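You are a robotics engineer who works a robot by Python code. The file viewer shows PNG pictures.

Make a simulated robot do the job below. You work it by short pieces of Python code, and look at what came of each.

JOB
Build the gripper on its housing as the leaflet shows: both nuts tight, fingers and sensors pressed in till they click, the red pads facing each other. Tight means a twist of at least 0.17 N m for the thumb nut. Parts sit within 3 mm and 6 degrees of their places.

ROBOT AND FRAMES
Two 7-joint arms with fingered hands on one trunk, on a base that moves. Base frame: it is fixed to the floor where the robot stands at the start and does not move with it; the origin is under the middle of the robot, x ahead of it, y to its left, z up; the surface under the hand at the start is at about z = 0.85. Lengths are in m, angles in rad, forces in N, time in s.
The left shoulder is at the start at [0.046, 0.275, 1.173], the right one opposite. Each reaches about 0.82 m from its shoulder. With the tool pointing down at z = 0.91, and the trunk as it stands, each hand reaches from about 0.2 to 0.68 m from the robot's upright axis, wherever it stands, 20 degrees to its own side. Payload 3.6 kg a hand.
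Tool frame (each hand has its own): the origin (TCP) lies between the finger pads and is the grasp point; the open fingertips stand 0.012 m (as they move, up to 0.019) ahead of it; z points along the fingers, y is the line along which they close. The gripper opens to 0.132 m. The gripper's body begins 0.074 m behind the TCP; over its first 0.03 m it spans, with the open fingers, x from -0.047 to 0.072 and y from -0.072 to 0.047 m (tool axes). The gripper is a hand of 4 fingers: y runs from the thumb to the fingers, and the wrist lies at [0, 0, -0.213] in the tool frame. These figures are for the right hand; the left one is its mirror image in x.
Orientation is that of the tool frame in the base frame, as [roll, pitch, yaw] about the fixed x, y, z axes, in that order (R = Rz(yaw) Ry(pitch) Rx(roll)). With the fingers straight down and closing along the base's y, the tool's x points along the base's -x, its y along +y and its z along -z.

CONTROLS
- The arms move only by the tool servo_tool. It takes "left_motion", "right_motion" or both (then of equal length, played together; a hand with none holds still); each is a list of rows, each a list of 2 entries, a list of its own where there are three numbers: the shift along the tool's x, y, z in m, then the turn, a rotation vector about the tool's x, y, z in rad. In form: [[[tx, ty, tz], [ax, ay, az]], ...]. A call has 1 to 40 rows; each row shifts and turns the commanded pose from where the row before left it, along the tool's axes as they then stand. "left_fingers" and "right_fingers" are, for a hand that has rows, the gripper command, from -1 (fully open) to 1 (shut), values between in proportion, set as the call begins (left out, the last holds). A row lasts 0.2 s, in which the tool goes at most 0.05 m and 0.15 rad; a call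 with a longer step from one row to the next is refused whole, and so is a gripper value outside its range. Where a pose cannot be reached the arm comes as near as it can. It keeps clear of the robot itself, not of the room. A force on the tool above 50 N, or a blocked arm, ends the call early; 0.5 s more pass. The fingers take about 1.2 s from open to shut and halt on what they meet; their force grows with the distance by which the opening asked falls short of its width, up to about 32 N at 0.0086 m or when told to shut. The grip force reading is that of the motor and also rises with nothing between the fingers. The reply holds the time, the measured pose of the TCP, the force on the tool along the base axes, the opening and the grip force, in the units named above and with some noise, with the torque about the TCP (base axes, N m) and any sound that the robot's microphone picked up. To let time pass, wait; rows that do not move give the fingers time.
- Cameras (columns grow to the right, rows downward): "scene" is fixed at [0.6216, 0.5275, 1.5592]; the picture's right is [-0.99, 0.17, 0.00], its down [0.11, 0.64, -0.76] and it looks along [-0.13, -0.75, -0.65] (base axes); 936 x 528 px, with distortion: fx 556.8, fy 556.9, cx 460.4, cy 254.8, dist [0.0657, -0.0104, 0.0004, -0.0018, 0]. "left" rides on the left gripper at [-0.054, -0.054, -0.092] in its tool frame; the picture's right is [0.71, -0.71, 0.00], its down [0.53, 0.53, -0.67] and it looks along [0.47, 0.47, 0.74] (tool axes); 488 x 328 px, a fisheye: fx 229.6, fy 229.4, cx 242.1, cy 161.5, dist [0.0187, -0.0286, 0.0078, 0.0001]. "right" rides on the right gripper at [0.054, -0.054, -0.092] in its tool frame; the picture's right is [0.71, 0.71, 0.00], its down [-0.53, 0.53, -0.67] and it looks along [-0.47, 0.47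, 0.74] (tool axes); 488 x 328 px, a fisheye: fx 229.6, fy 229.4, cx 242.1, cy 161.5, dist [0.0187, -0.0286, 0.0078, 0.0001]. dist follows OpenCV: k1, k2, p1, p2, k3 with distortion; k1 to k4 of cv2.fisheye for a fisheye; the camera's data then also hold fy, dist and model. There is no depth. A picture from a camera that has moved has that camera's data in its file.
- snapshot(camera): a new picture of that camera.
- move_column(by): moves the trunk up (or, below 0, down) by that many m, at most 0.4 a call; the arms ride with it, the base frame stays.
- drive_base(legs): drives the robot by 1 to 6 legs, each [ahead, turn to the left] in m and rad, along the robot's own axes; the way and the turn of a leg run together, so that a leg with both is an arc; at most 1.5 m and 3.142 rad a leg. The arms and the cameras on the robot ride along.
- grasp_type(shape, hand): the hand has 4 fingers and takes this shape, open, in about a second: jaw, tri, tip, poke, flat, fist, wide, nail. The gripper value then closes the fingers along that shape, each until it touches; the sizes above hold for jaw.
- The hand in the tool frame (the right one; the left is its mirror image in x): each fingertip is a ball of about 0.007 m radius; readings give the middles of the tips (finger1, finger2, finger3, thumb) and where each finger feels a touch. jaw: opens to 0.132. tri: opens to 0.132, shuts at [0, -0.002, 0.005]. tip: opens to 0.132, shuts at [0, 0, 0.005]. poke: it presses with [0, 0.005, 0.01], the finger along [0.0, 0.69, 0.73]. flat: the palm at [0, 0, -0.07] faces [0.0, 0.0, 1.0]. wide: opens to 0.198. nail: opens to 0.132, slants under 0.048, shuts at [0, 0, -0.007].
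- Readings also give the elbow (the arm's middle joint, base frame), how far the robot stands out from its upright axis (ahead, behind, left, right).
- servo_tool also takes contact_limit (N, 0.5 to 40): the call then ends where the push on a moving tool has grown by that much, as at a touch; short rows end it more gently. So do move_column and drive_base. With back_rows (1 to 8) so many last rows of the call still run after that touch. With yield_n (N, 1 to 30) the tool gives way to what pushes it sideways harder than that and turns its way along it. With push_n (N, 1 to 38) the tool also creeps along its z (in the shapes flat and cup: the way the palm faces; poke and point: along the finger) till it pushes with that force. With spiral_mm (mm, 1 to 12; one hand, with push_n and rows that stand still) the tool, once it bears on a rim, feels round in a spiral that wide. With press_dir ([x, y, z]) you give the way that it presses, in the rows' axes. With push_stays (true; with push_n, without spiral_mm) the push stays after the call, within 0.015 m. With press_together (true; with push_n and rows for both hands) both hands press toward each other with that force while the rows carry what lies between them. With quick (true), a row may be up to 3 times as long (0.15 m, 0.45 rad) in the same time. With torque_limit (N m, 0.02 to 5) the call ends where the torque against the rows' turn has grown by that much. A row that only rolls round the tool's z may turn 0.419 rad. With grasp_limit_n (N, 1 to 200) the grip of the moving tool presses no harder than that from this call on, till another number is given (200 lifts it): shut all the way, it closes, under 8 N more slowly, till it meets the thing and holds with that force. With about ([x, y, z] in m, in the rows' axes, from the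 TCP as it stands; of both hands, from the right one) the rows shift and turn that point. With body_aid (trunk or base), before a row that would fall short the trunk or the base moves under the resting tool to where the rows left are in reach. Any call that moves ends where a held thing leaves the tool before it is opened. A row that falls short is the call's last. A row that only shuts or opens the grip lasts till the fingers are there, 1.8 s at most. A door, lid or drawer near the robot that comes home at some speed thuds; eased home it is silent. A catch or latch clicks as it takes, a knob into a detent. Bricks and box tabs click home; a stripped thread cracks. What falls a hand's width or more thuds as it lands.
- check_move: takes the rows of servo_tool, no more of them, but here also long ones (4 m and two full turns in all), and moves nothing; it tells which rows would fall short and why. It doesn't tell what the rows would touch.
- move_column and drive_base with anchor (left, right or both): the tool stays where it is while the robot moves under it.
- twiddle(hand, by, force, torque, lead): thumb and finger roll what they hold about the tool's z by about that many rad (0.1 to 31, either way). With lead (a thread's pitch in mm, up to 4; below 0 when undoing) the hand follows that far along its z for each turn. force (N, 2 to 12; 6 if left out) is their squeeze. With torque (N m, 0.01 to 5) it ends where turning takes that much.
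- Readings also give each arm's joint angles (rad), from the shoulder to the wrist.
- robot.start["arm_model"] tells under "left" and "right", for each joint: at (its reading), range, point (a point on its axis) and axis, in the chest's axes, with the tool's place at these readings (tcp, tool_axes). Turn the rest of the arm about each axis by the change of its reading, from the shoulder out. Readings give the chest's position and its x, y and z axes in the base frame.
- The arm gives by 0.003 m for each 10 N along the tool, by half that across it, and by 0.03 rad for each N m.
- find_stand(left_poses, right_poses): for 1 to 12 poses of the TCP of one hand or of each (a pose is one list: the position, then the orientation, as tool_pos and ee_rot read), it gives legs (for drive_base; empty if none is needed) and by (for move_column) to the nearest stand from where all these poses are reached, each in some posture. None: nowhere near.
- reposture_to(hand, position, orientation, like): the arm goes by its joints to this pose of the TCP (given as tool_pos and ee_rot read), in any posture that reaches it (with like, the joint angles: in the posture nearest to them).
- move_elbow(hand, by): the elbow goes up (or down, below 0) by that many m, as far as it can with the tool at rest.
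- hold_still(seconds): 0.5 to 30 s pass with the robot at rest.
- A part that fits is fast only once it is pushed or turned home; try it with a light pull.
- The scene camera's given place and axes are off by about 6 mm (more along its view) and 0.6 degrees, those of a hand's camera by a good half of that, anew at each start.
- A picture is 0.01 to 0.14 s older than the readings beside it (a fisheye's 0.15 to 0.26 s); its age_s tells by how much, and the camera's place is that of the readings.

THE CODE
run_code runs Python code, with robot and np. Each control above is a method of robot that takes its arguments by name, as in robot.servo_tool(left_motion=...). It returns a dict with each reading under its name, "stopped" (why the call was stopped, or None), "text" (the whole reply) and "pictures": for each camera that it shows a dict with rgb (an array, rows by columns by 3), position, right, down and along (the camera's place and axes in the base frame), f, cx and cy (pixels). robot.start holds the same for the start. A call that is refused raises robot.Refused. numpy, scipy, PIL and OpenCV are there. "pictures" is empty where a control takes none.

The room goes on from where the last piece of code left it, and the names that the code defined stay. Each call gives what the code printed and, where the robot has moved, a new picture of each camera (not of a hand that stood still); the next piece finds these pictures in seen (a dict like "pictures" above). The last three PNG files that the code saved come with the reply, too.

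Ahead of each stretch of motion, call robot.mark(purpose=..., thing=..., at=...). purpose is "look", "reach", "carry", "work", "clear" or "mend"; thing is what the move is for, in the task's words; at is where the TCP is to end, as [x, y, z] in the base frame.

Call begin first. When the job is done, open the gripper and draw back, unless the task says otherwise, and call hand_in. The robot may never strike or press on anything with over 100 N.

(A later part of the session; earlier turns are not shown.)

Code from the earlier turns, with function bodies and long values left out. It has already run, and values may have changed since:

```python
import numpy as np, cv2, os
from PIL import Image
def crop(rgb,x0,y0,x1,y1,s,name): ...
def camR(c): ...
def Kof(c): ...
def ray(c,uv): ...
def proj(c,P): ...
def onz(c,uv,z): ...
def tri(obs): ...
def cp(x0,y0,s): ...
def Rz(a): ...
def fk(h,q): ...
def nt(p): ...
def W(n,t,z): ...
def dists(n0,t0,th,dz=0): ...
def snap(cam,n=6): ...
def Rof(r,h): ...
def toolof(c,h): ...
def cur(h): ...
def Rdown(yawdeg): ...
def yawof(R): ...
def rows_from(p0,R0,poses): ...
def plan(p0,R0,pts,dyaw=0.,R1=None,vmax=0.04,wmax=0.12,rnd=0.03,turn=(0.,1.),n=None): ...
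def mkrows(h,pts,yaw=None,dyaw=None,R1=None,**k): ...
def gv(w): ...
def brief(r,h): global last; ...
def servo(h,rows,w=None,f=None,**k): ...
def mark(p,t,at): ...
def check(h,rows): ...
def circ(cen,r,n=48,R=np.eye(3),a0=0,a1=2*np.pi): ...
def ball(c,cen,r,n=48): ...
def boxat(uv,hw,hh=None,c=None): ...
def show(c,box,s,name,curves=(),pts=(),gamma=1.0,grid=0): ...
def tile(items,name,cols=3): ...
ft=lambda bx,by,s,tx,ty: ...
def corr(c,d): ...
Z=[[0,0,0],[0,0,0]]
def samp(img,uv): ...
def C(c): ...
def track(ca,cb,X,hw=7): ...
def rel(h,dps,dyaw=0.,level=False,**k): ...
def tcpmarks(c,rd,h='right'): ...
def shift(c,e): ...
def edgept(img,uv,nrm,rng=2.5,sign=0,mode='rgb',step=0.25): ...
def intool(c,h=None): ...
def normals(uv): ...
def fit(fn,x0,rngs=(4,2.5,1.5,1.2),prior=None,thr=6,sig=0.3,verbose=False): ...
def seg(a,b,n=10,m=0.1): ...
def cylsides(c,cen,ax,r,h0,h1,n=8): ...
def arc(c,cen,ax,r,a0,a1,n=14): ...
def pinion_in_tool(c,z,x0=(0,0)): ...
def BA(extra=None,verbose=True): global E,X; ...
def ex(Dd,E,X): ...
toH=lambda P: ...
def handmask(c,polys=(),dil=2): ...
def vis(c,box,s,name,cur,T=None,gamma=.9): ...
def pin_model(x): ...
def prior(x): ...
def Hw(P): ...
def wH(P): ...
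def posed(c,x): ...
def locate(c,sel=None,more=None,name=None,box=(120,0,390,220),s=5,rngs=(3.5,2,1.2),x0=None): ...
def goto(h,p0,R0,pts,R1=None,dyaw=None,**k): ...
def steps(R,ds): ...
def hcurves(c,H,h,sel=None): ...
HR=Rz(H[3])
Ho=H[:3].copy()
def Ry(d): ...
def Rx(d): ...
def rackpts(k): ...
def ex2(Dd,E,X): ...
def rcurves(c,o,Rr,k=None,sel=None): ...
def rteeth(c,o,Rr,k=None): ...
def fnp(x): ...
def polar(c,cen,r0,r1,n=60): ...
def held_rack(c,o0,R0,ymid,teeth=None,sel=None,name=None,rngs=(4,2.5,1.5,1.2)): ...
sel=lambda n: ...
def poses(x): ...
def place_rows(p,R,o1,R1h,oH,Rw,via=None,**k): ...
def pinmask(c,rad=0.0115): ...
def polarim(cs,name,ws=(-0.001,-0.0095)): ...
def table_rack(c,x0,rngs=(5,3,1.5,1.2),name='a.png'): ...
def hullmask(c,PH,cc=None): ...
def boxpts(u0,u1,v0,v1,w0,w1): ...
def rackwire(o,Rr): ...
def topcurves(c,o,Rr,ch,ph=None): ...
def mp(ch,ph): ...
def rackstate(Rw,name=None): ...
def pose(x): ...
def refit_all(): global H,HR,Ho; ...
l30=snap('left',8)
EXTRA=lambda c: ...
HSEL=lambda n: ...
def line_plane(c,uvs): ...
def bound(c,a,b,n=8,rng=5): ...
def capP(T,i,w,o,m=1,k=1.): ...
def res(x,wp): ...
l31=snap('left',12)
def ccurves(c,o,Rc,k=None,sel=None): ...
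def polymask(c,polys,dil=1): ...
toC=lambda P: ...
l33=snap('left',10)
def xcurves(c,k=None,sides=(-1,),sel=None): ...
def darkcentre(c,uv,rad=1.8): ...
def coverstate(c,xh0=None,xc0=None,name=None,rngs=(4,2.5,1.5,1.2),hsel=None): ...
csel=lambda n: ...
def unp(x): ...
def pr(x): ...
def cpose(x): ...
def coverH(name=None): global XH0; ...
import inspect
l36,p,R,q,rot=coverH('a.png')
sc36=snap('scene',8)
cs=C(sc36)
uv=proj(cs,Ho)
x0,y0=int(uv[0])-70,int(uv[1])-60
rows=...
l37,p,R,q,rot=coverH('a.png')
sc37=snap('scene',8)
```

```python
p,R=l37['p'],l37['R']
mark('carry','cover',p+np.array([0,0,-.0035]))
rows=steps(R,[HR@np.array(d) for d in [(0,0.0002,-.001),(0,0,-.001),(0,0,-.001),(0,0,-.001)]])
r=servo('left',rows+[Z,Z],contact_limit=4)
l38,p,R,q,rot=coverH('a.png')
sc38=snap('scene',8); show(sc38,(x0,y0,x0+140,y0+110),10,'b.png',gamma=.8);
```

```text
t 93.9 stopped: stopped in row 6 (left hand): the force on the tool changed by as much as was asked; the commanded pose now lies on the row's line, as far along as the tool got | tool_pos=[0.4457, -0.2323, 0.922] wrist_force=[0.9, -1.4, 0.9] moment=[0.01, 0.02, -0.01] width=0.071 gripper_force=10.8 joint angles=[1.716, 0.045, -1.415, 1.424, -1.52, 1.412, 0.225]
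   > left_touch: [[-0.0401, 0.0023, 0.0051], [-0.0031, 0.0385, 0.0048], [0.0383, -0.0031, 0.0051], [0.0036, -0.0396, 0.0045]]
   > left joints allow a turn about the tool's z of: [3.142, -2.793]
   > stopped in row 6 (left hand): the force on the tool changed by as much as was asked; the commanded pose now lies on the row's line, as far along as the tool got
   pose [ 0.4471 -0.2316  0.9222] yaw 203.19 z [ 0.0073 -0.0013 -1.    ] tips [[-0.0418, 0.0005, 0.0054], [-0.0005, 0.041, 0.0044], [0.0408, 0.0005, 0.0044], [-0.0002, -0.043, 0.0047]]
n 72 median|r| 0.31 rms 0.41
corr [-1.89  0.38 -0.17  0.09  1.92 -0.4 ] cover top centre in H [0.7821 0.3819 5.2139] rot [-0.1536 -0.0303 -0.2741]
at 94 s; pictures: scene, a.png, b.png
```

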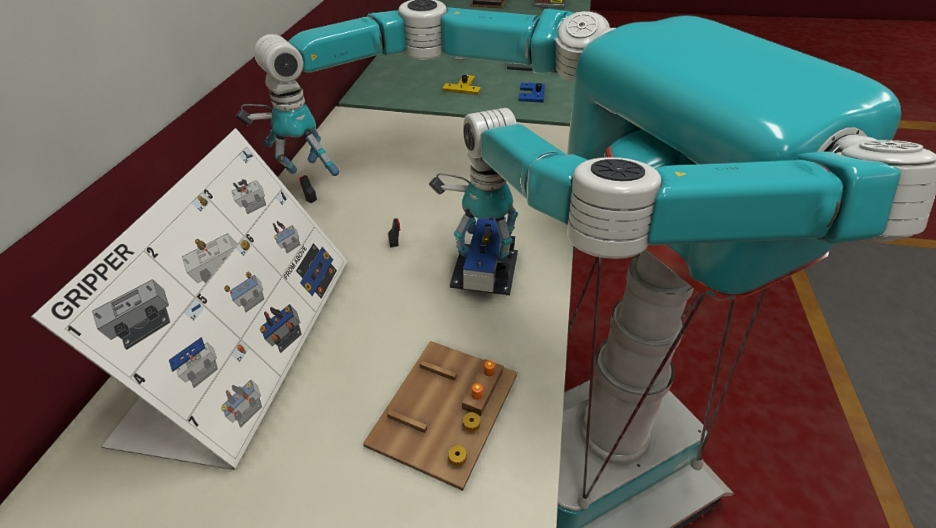

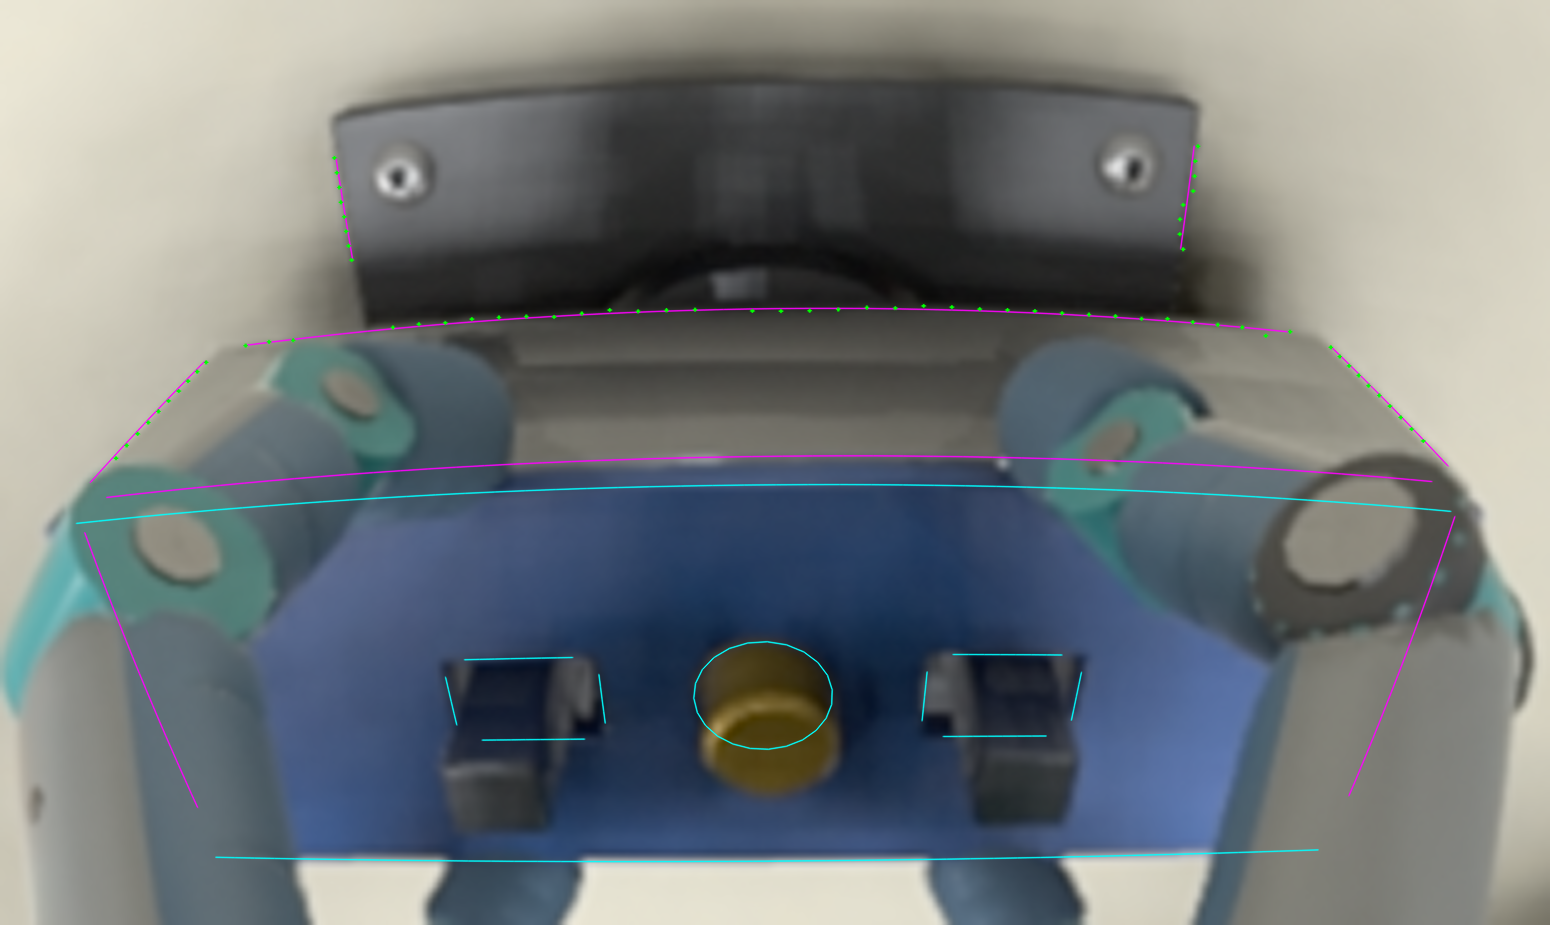

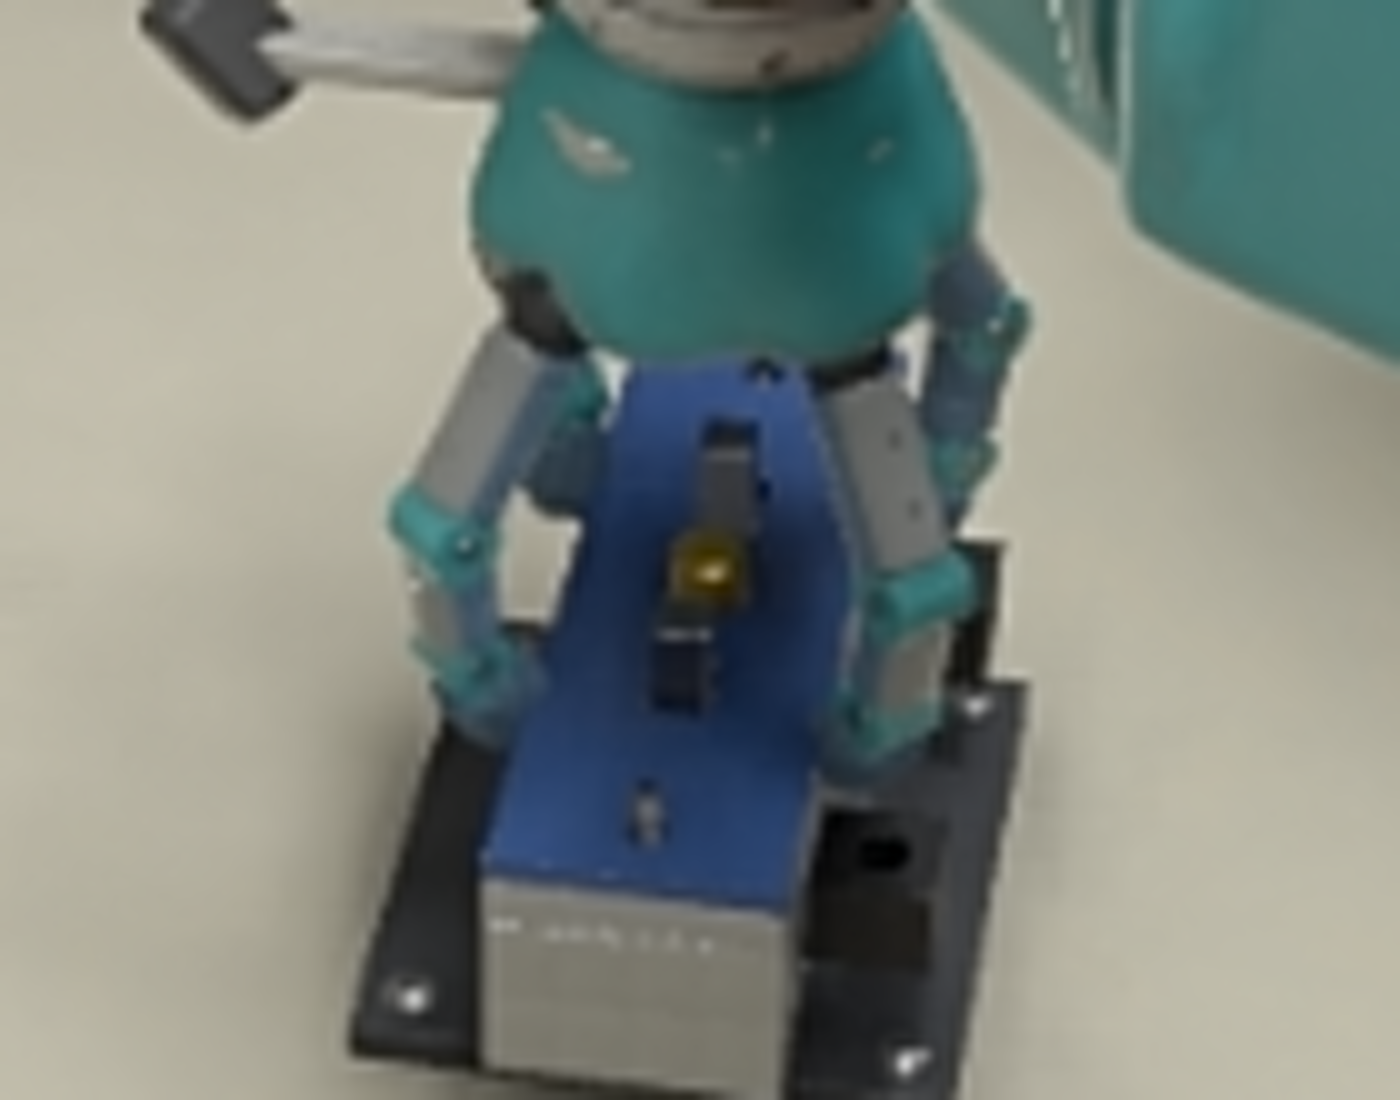

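```python
NUT={'n2':np.array([0.5345,0.090,0.8715]),'n1':np.array([0.562,0.1355,0.8715])}
items=[]
for nm in ['l1','l7','l15','l24','l26','l30','l31','l32','l33','l34','l35']:
    c=globals()[nm]
    if 'rgbf' not in c: continue
    c.setdefault('cam','left'); cc=C(c)
    for k,P in NUT.items():
        uv=proj(cc,P); d=np.linalg.norm(cc['position']-P)
        if 25<uv[0]<463 and 25<uv[1]<303 and (P-cc['position'])@cc['along']>0:
            print(nm,k,uv.round(1),round(d,3),cc['position'].round(3))
            if d<0.3: items.append((c,(int(uv[0])-22,int(uv[1])-22,int(uv[0])+22,int(uv[1])+22),9,[proj(cc,circ(P,.0115))]))
tile(items[:12],'a.png',4)
show(sc38,(20,120,360,470),4,'b.png');
```

```text
l1 n2 [190.2  69.2] 0.408 [ 0.61  -0.049  1.248]
l1 n1 [160.8  69.5] 0.422 [ 0.61  -0.049  1.248]
l7 n2 [190.5  69.9] 0.408 [ 0.612 -0.048  1.248]
l7 n1 [161.1  70.2] 0.422 [ 0.612 -0.048  1.248]
l15 n2 [190.3  69.9] 0.408 [ 0.611 -0.048  1.248]
l15 n1 [161.   70.2] 0.422 [ 0.611 -0.048  1.248]
l24 n2 [189.8  69.5] 0.407 [ 0.61  -0.049  1.247]
l24 n1 [160.4  69.8] 0.421 [ 0.61  -0.049  1.247]
l26 n2 [189.9  69.6] 0.407 [ 0.61  -0.049  1.247]
l26 n1 [160.5  69.9] 0.421 [ 0.61  -0.049  1.247]
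l30 n2 [190.   69.5] 0.407 [ 0.61  -0.048  1.247]
l30 n1 [160.6  69.8] 0.421 [ 0.61  -0.048  1.247]
l31 n2 [227.5 187.7] 0.211 [ 0.657 -0.013  1.01 ]
l31 n1 [172.6 189.4] 0.224 [ 0.657 -0.013  1.01 ]
l32 n2 [225.4 226. ] 0.188 [ 0.658 -0.013  0.97 ]
l32 n1 [163.9 225.9] 0.202 [ 0.658 -0.013  0.97 ]
l33 n2 [225.1 225.9] 0.188 [ 0.658 -0.014  0.97 ]
l33 n1 [163.6 225.8] 0.202 [ 0.658 -0.014  0.97 ]
l34 n2 [225.9 228.6] 0.187 [ 0.658 -0.013  0.967]
l34 n1 [164.  228.4] 0.201 [ 0.658 -0.013  0.967]
at 94 s; pictures: a.png, b.png
```

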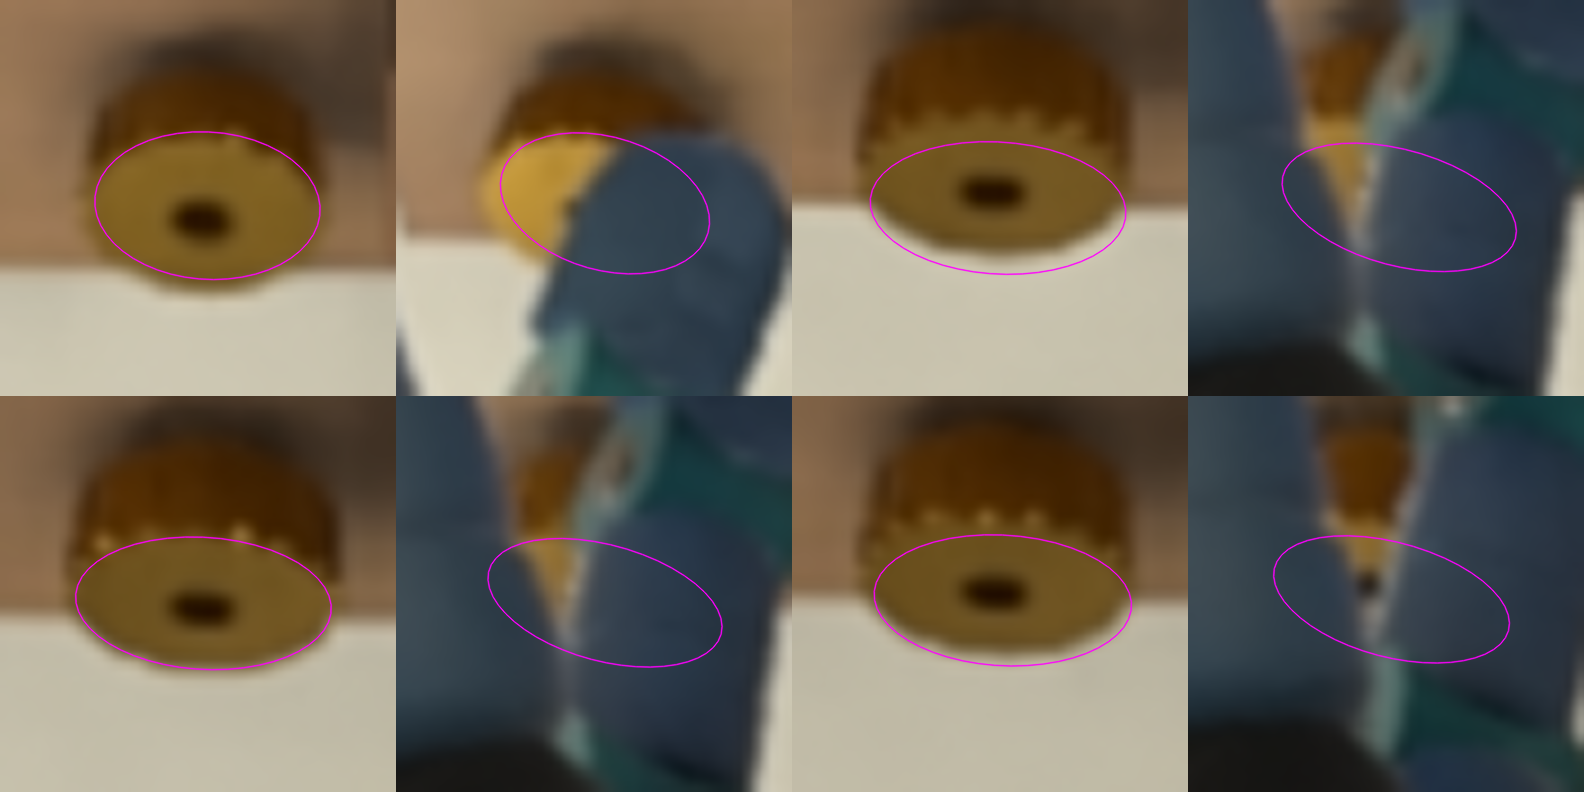

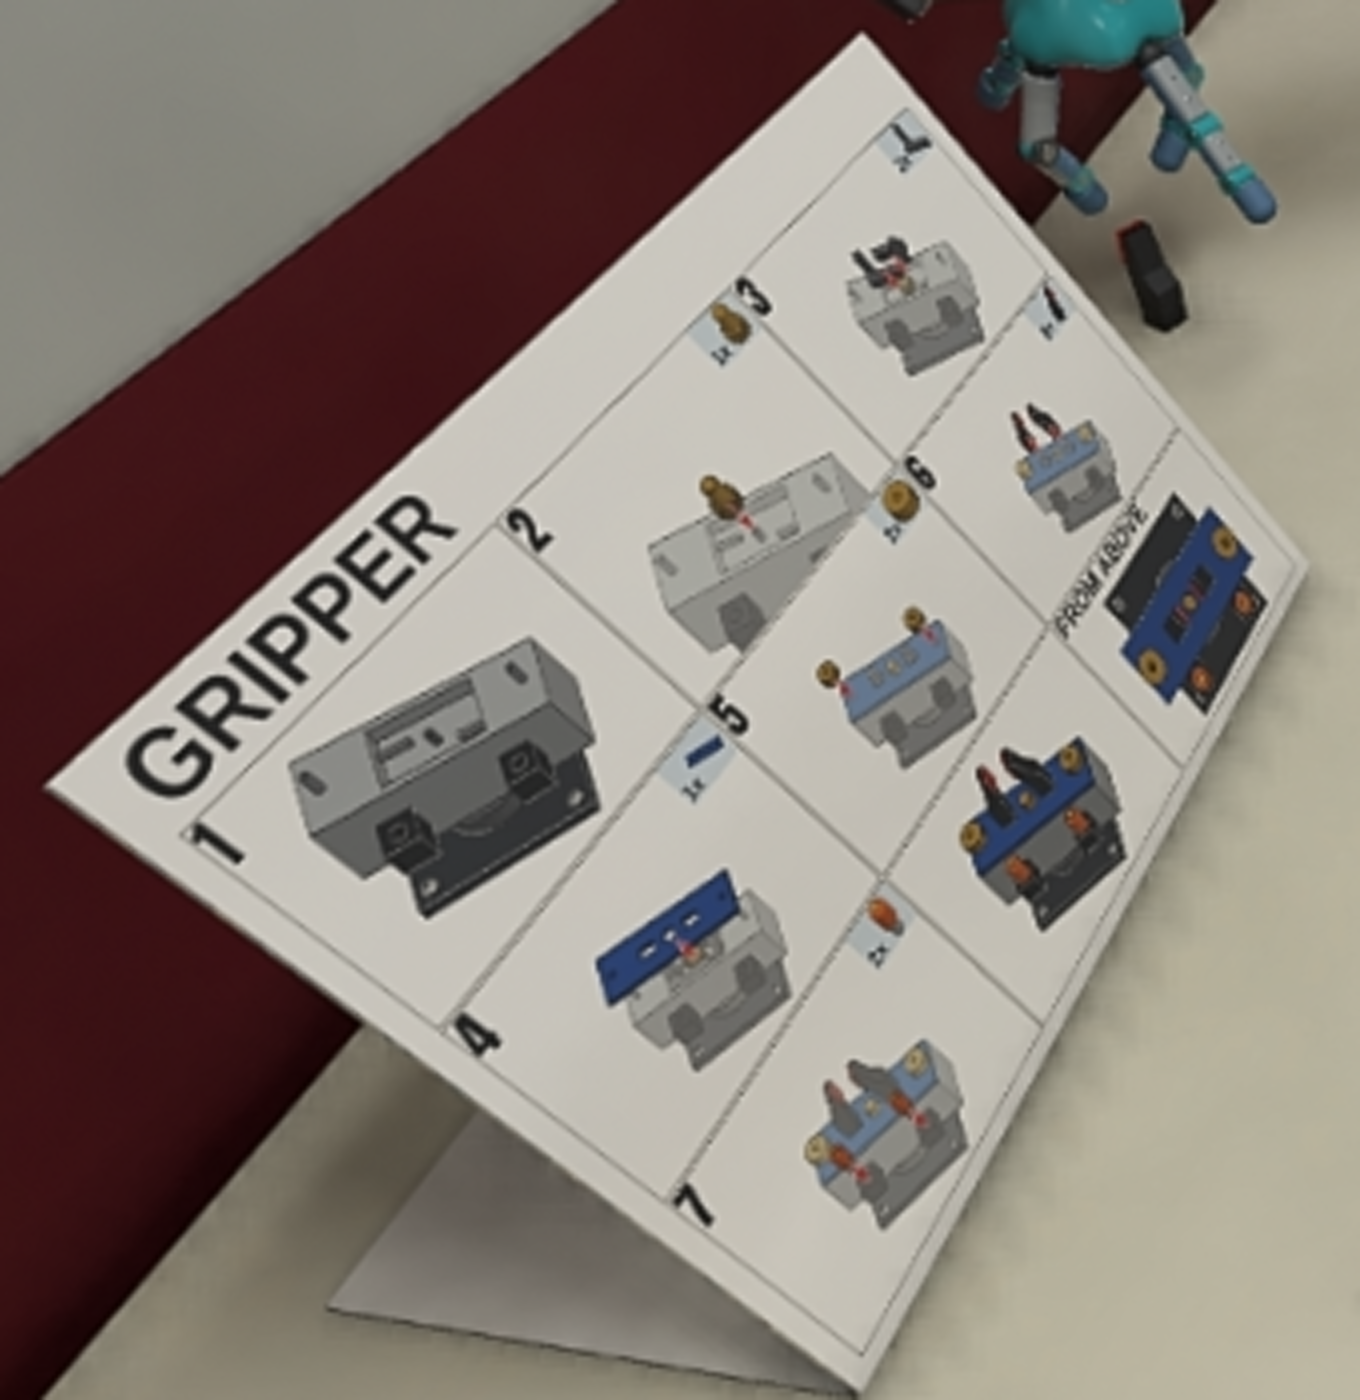

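```python
UP=np.array([0,0,1.])
def nutcurves(cc,top,r,h,ax=UP,hr=.0027,parts='tsbh'):
    out=[]
    if 't' in parts: out.append((proj(cc,arc(cc,top,ax,r,-180,172,44)),{}))
    if 's' in parts: out+=[(proj(cc,s_),{}) for s_ in cylsides(cc,top,ax,r,-h+.001,-.001,5)]
    if 'b' in parts: out.append((proj(cc,arc(cc,top-ax*h,ax,r,-75,75,14)),dict(thr=4)))
    if 'h' in parts: out.append((proj(cc,arc(cc,top,ax,hr,-180,150,12)),dict(rng=1.5)))
    return out
views=[(sc38,['n1','n2']),(l30,['n1','n2']),(l31,['n2']),(l33,['n2'])]
for c,_ in views: c.pop('mask',None)
def fn(x):
    out=[]
    for i,(c,ns) in enumerate(views):
        cc=C(c); 
        if i: cc['position']=cc['position']+x[7+3*(i-1):10+3*(i-1)]
        for k in ns:
            top=np.r_[x[0:2] if k=='n1' else x[2:4],x[4]]
            out+=[(c,uv,o) for uv,o in nutcurves(cc,top,x[5],x[6])]
    return out
x0=np.r_[NUT['n1'][:2],NUT['n2'][:2],.8705,.012,.014,np.zeros(9)]
x,sd,T=fit(fn,x0,rngs=(3,2,1.2),prior=lambda x:x[7:]/0.001,verbose=True); print(np.round(x*1000,1),np.round(sd*1000,2))
items=[]
for i,(c,ns) in enumerate(views):
    cc=C(c)
    if i: cc['position']=cc['position']+x[7+3*(i-1):10+3*(i-1)]
    for k in ns:
        top=np.r_[x[0:2] if k=='n1' else x[2:4],x[4]]; uv=proj(cc,top-UP*.006)
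        items.append((c,(int(uv[0])-22,int(uv[1])-22,int(uv[0])+22,int(uv[1])+22),11,[u for u,o in nutcurves(cc,top,x[5],x[6])],(),.7))
tile(items,'a.png',3); xN=x
```

```text
n 450 median|r| 0.2 rms 0.5
[561.3 136.8 533.4  91.  871.1  12.1  14.9   0.5   0.3   0.6  -1.2   0.6  -1.7  -0.9   0.8  -0.2] [0.09 0.31 0.11 0.34 0.54 0.03 0.14 0.15 0.55 0.75 0.44 0.58 0.64 0.46 0.58 0.59]
at 94 s; pictures: a.png
```

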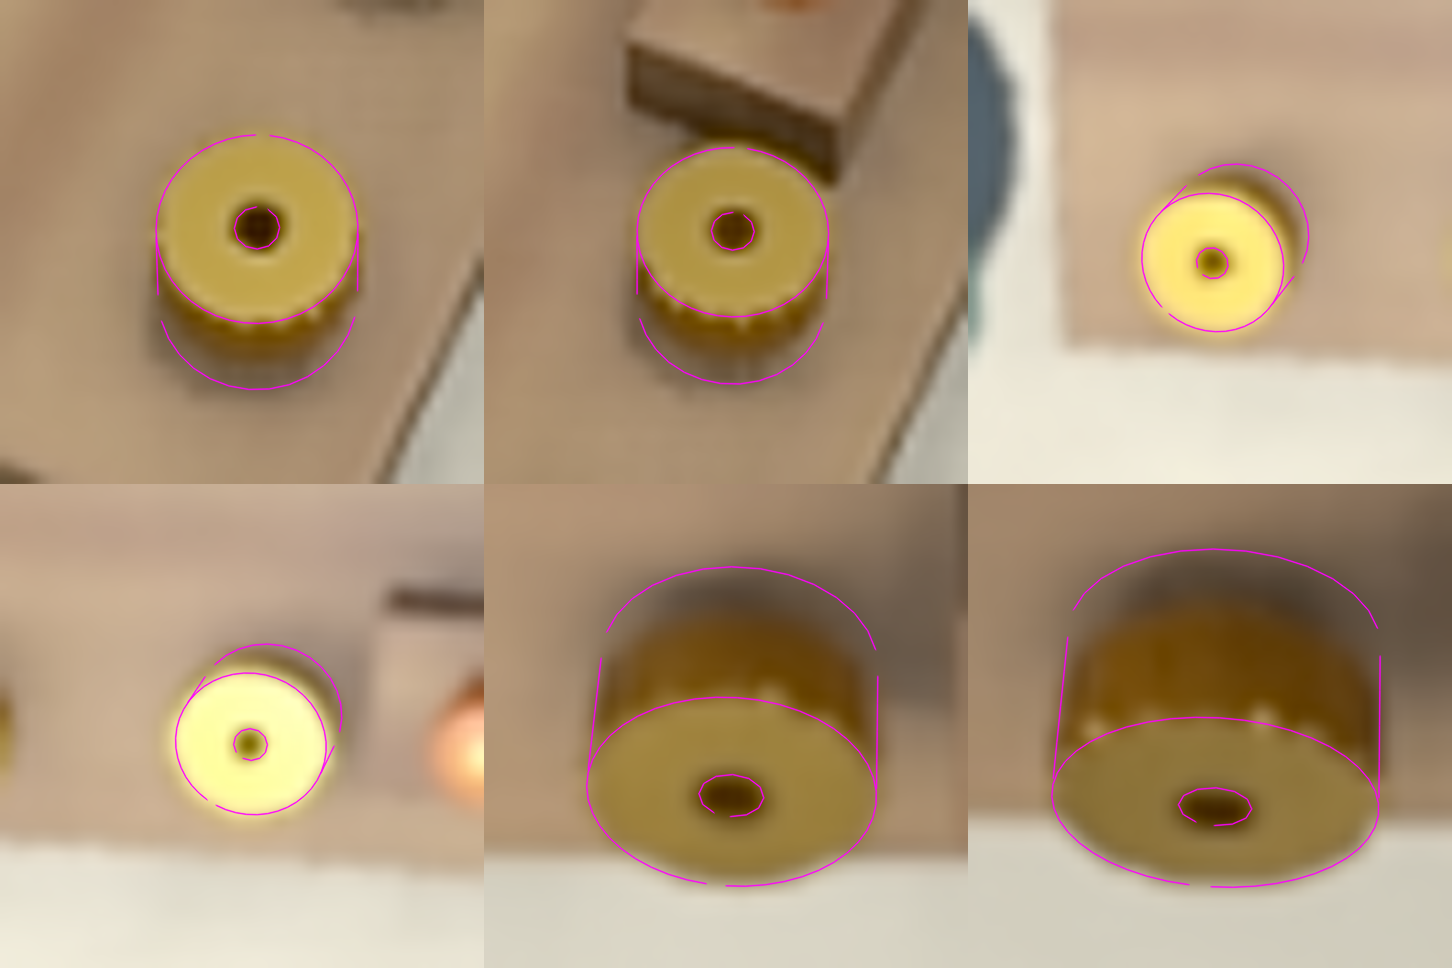

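```python
show(sc38,(355,330,530,495),8,'a.png',gamma=.8)
show(l31,(100,60,400,260),5,'b.png',gamma=.8)
show(l30,(130,0,300,100),9,'c.png',gamma=1.2);
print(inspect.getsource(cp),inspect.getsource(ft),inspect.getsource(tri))
```

```text
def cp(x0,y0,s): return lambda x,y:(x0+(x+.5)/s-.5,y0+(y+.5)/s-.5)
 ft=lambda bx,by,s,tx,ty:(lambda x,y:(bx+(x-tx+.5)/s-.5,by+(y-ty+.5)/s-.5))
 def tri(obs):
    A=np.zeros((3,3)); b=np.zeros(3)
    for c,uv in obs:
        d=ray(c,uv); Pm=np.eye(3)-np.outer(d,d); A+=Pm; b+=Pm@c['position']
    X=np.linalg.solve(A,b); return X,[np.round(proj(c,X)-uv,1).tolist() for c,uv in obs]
at 94 s; pictures: a.png, b.png, c.png
```

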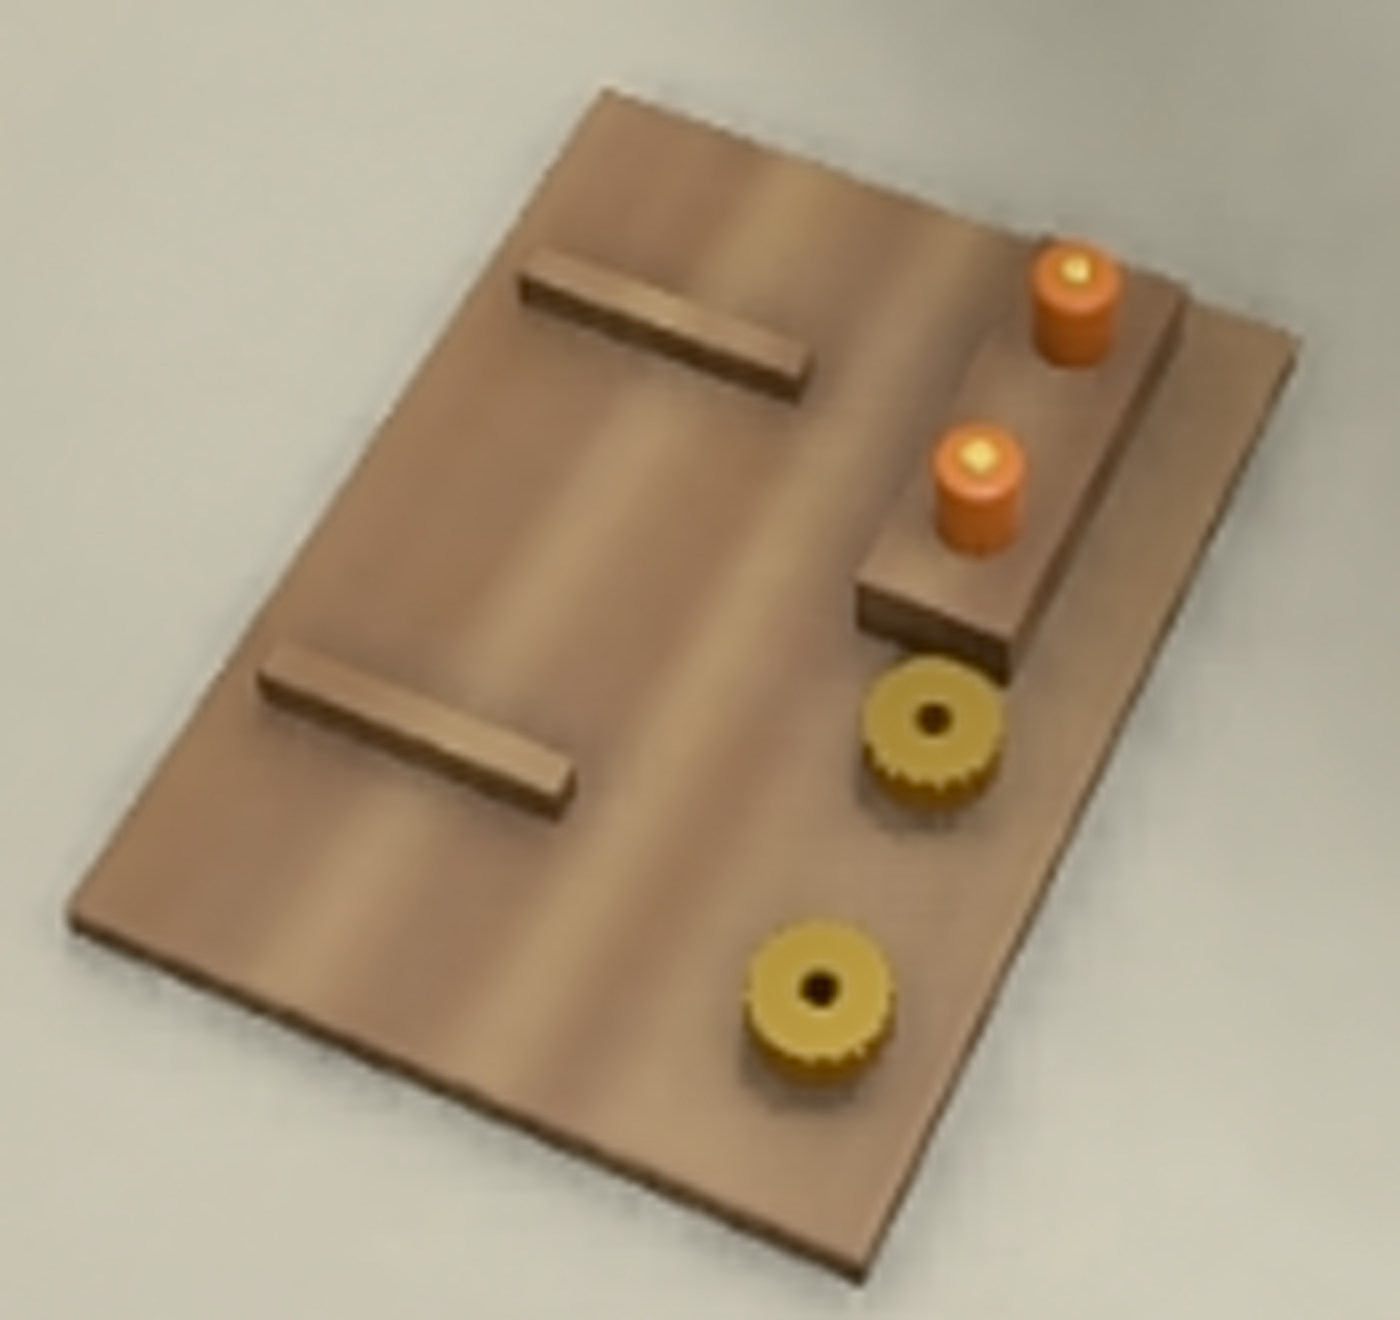

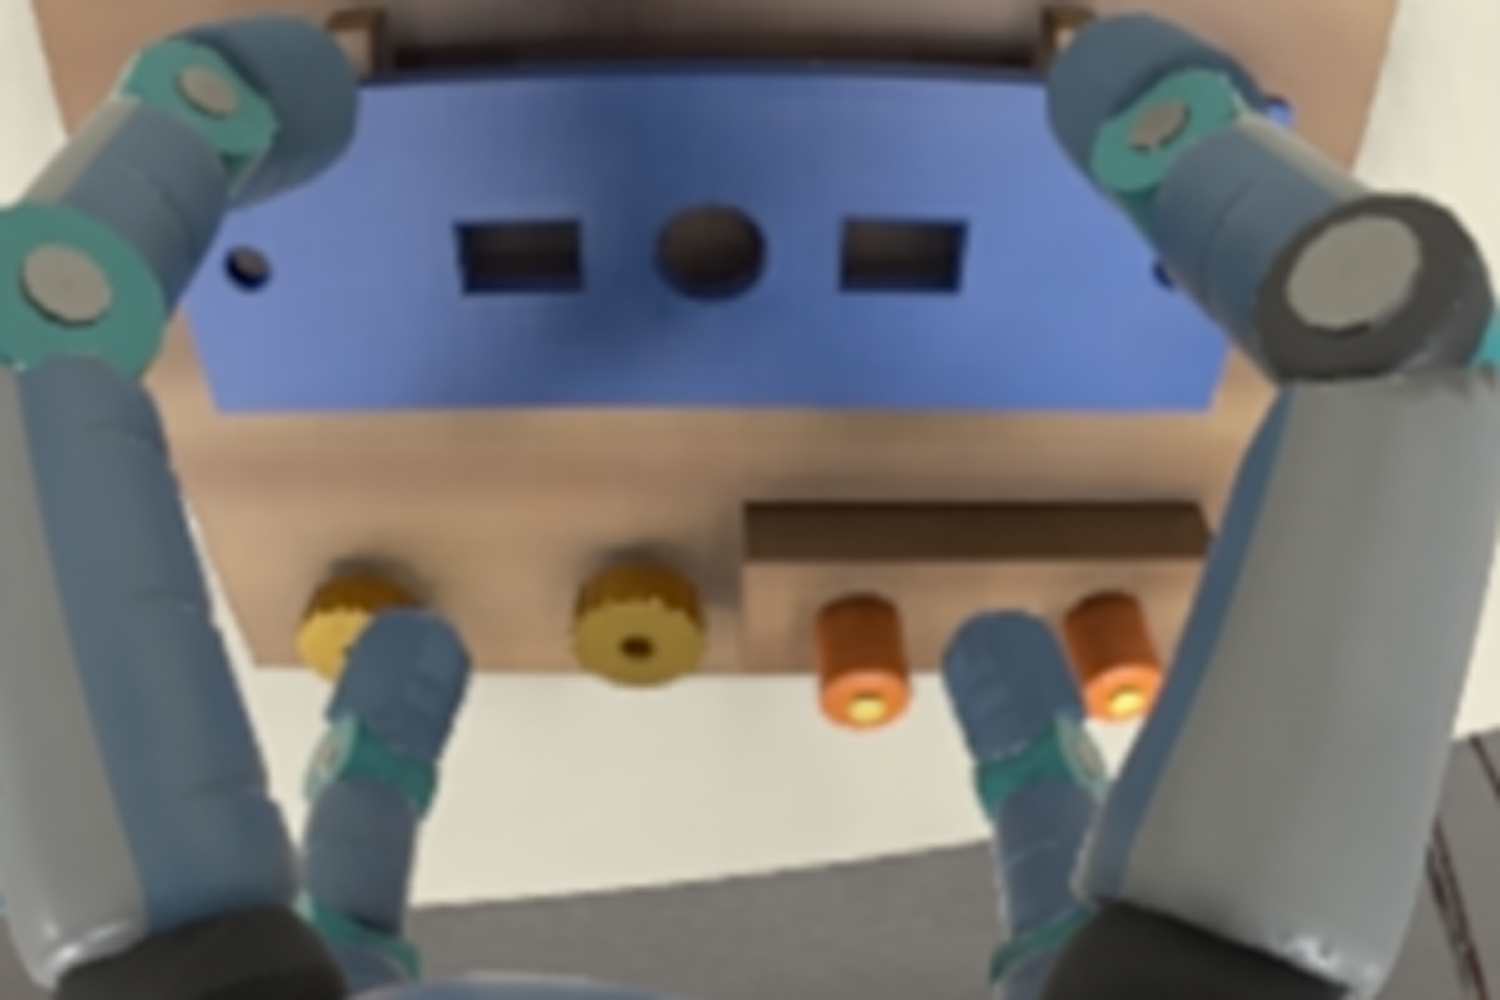

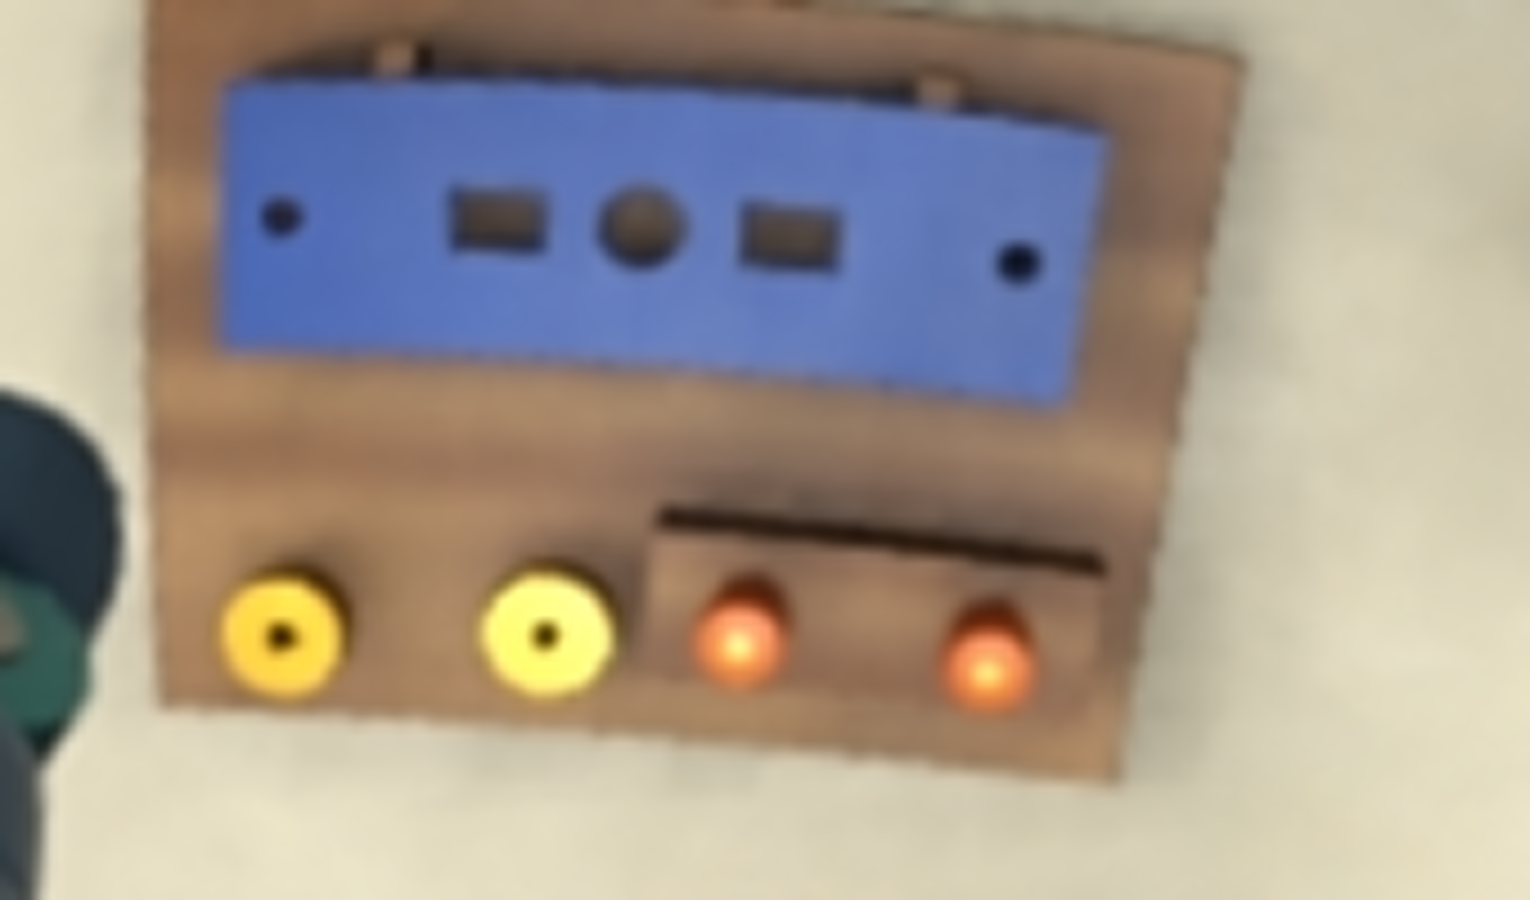

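```python
fs=cp(355,330,8); f31=cp(100,60,5); f30=cp(130,0,9)
cs=C(sc38); c31=C(l31); c31['position']=c31['position']+xN[10:13]; c30=C(l30); c30['position']=c30['position']+xN[7:10]
print('tray corner',tri([(cs,fs(864,1266)),(c31,f31(256,668)),(c30,f30(160,706))]))
print('tray corner2',tri([(cs,fs(1300,342)),(c30,f30(1122,782))]))
print('block bot',tri([(cs,fs(857,627)),(c31,f31(744,501)),(c30,f30(660,508))]))
print('block top',tri([(cs,fs(856,580)),(c31,f31(744,560)),(c30,f30(655,530))]))
print('sen1 top',tri([(cs,fs(979,456)),(c31,f31(867,708)),(c30,f30(738,645))]))
print('sen2 top',tri([(cs,fs(1076,270)),(c31,f31(1126,703)),(c30,f30(988,672))]))
print('nut2 top',tri([(cs,fs(933,718)),(c31,f31(637,647)),(c30,f30(545,635))]))
print('block corner2',onz(cs,fs(1012,633),.868),onz(cs,fs(856,580),.868))
```

```text
tray corner (array([0.5613, 0.1763, 0.8567]), [[-0.4, 0.0], [0.3, -0.2], [-0.1, 0.3]])
tray corner2 (array([0.4459, 0.0112, 0.8531]), [[0.1, -0.1], [-0.0, -0.1]])
block bot (array([0.5417, 0.0618, 0.8579]), [[-0.2, 0.1], [-0.3, 0.3], [0.3, 0.0]])
block top (array([0.5415, 0.0616, 0.872 ]), [[0.1, -0.0], [0.4, -0.1], [-0.2, -0.0]])
sen1 top (array([0.5183, 0.0539, 0.8922]), [[-0.1, -0.1], [-0.4, -0.2], [0.2, 0.2]])
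sen2 top (array([0.4926, 0.0169, 0.8926]), [[-0.1, -0.2], [-0.5, -0.2], [0.1, 0.2]])
nut2 top (array([0.5335, 0.091 , 0.8714]), [[-0.1, 0.1], [-0.1, 0.0], [0.1, 0.1]])
block corner2 [0.5159 0.0745 0.868 ] [0.5411 0.0589 0.868 ]
at 94 s; pictures: none, as the robot has not moved
```

```python
p,R=cur('left')
mark('clear','cover',p)
r=robot.grasp_type(shape='tip',hand='left'); brief(r,'left')
l39=snap('left',8); sc39=snap('scene',8)
show(l39,(60,10,430,215),4,'a.png',gamma=.7); show(sc39,(415,182,555,292),10,'b.png',gamma=.8);
```

```text
t 94.8 stopped: None | tool_pos=[0.4451, -0.2314, 0.9202] wrist_force=[-0.5, -0.1, 0.4] moment=[-0.03, -0.01, -0.04] width=0.1316 gripper_force=0.2 joint angles=[1.714, 0.045, -1.417, 1.424, -1.522, 1.41, 0.225]
   pose [ 0.4458 -0.2328  0.9215] yaw 203.16 z [ 0.0063 -0.0025 -1.    ] tips [[-0.0899, 0.0001, -0.0051], [-0.0004, 0.0714, 0.006], [0.0905, 0.0004, -0.0051], [0.0003, -0.0705, 0.007]]
at 95 s; pictures: scene, left, a.png, b.png
```

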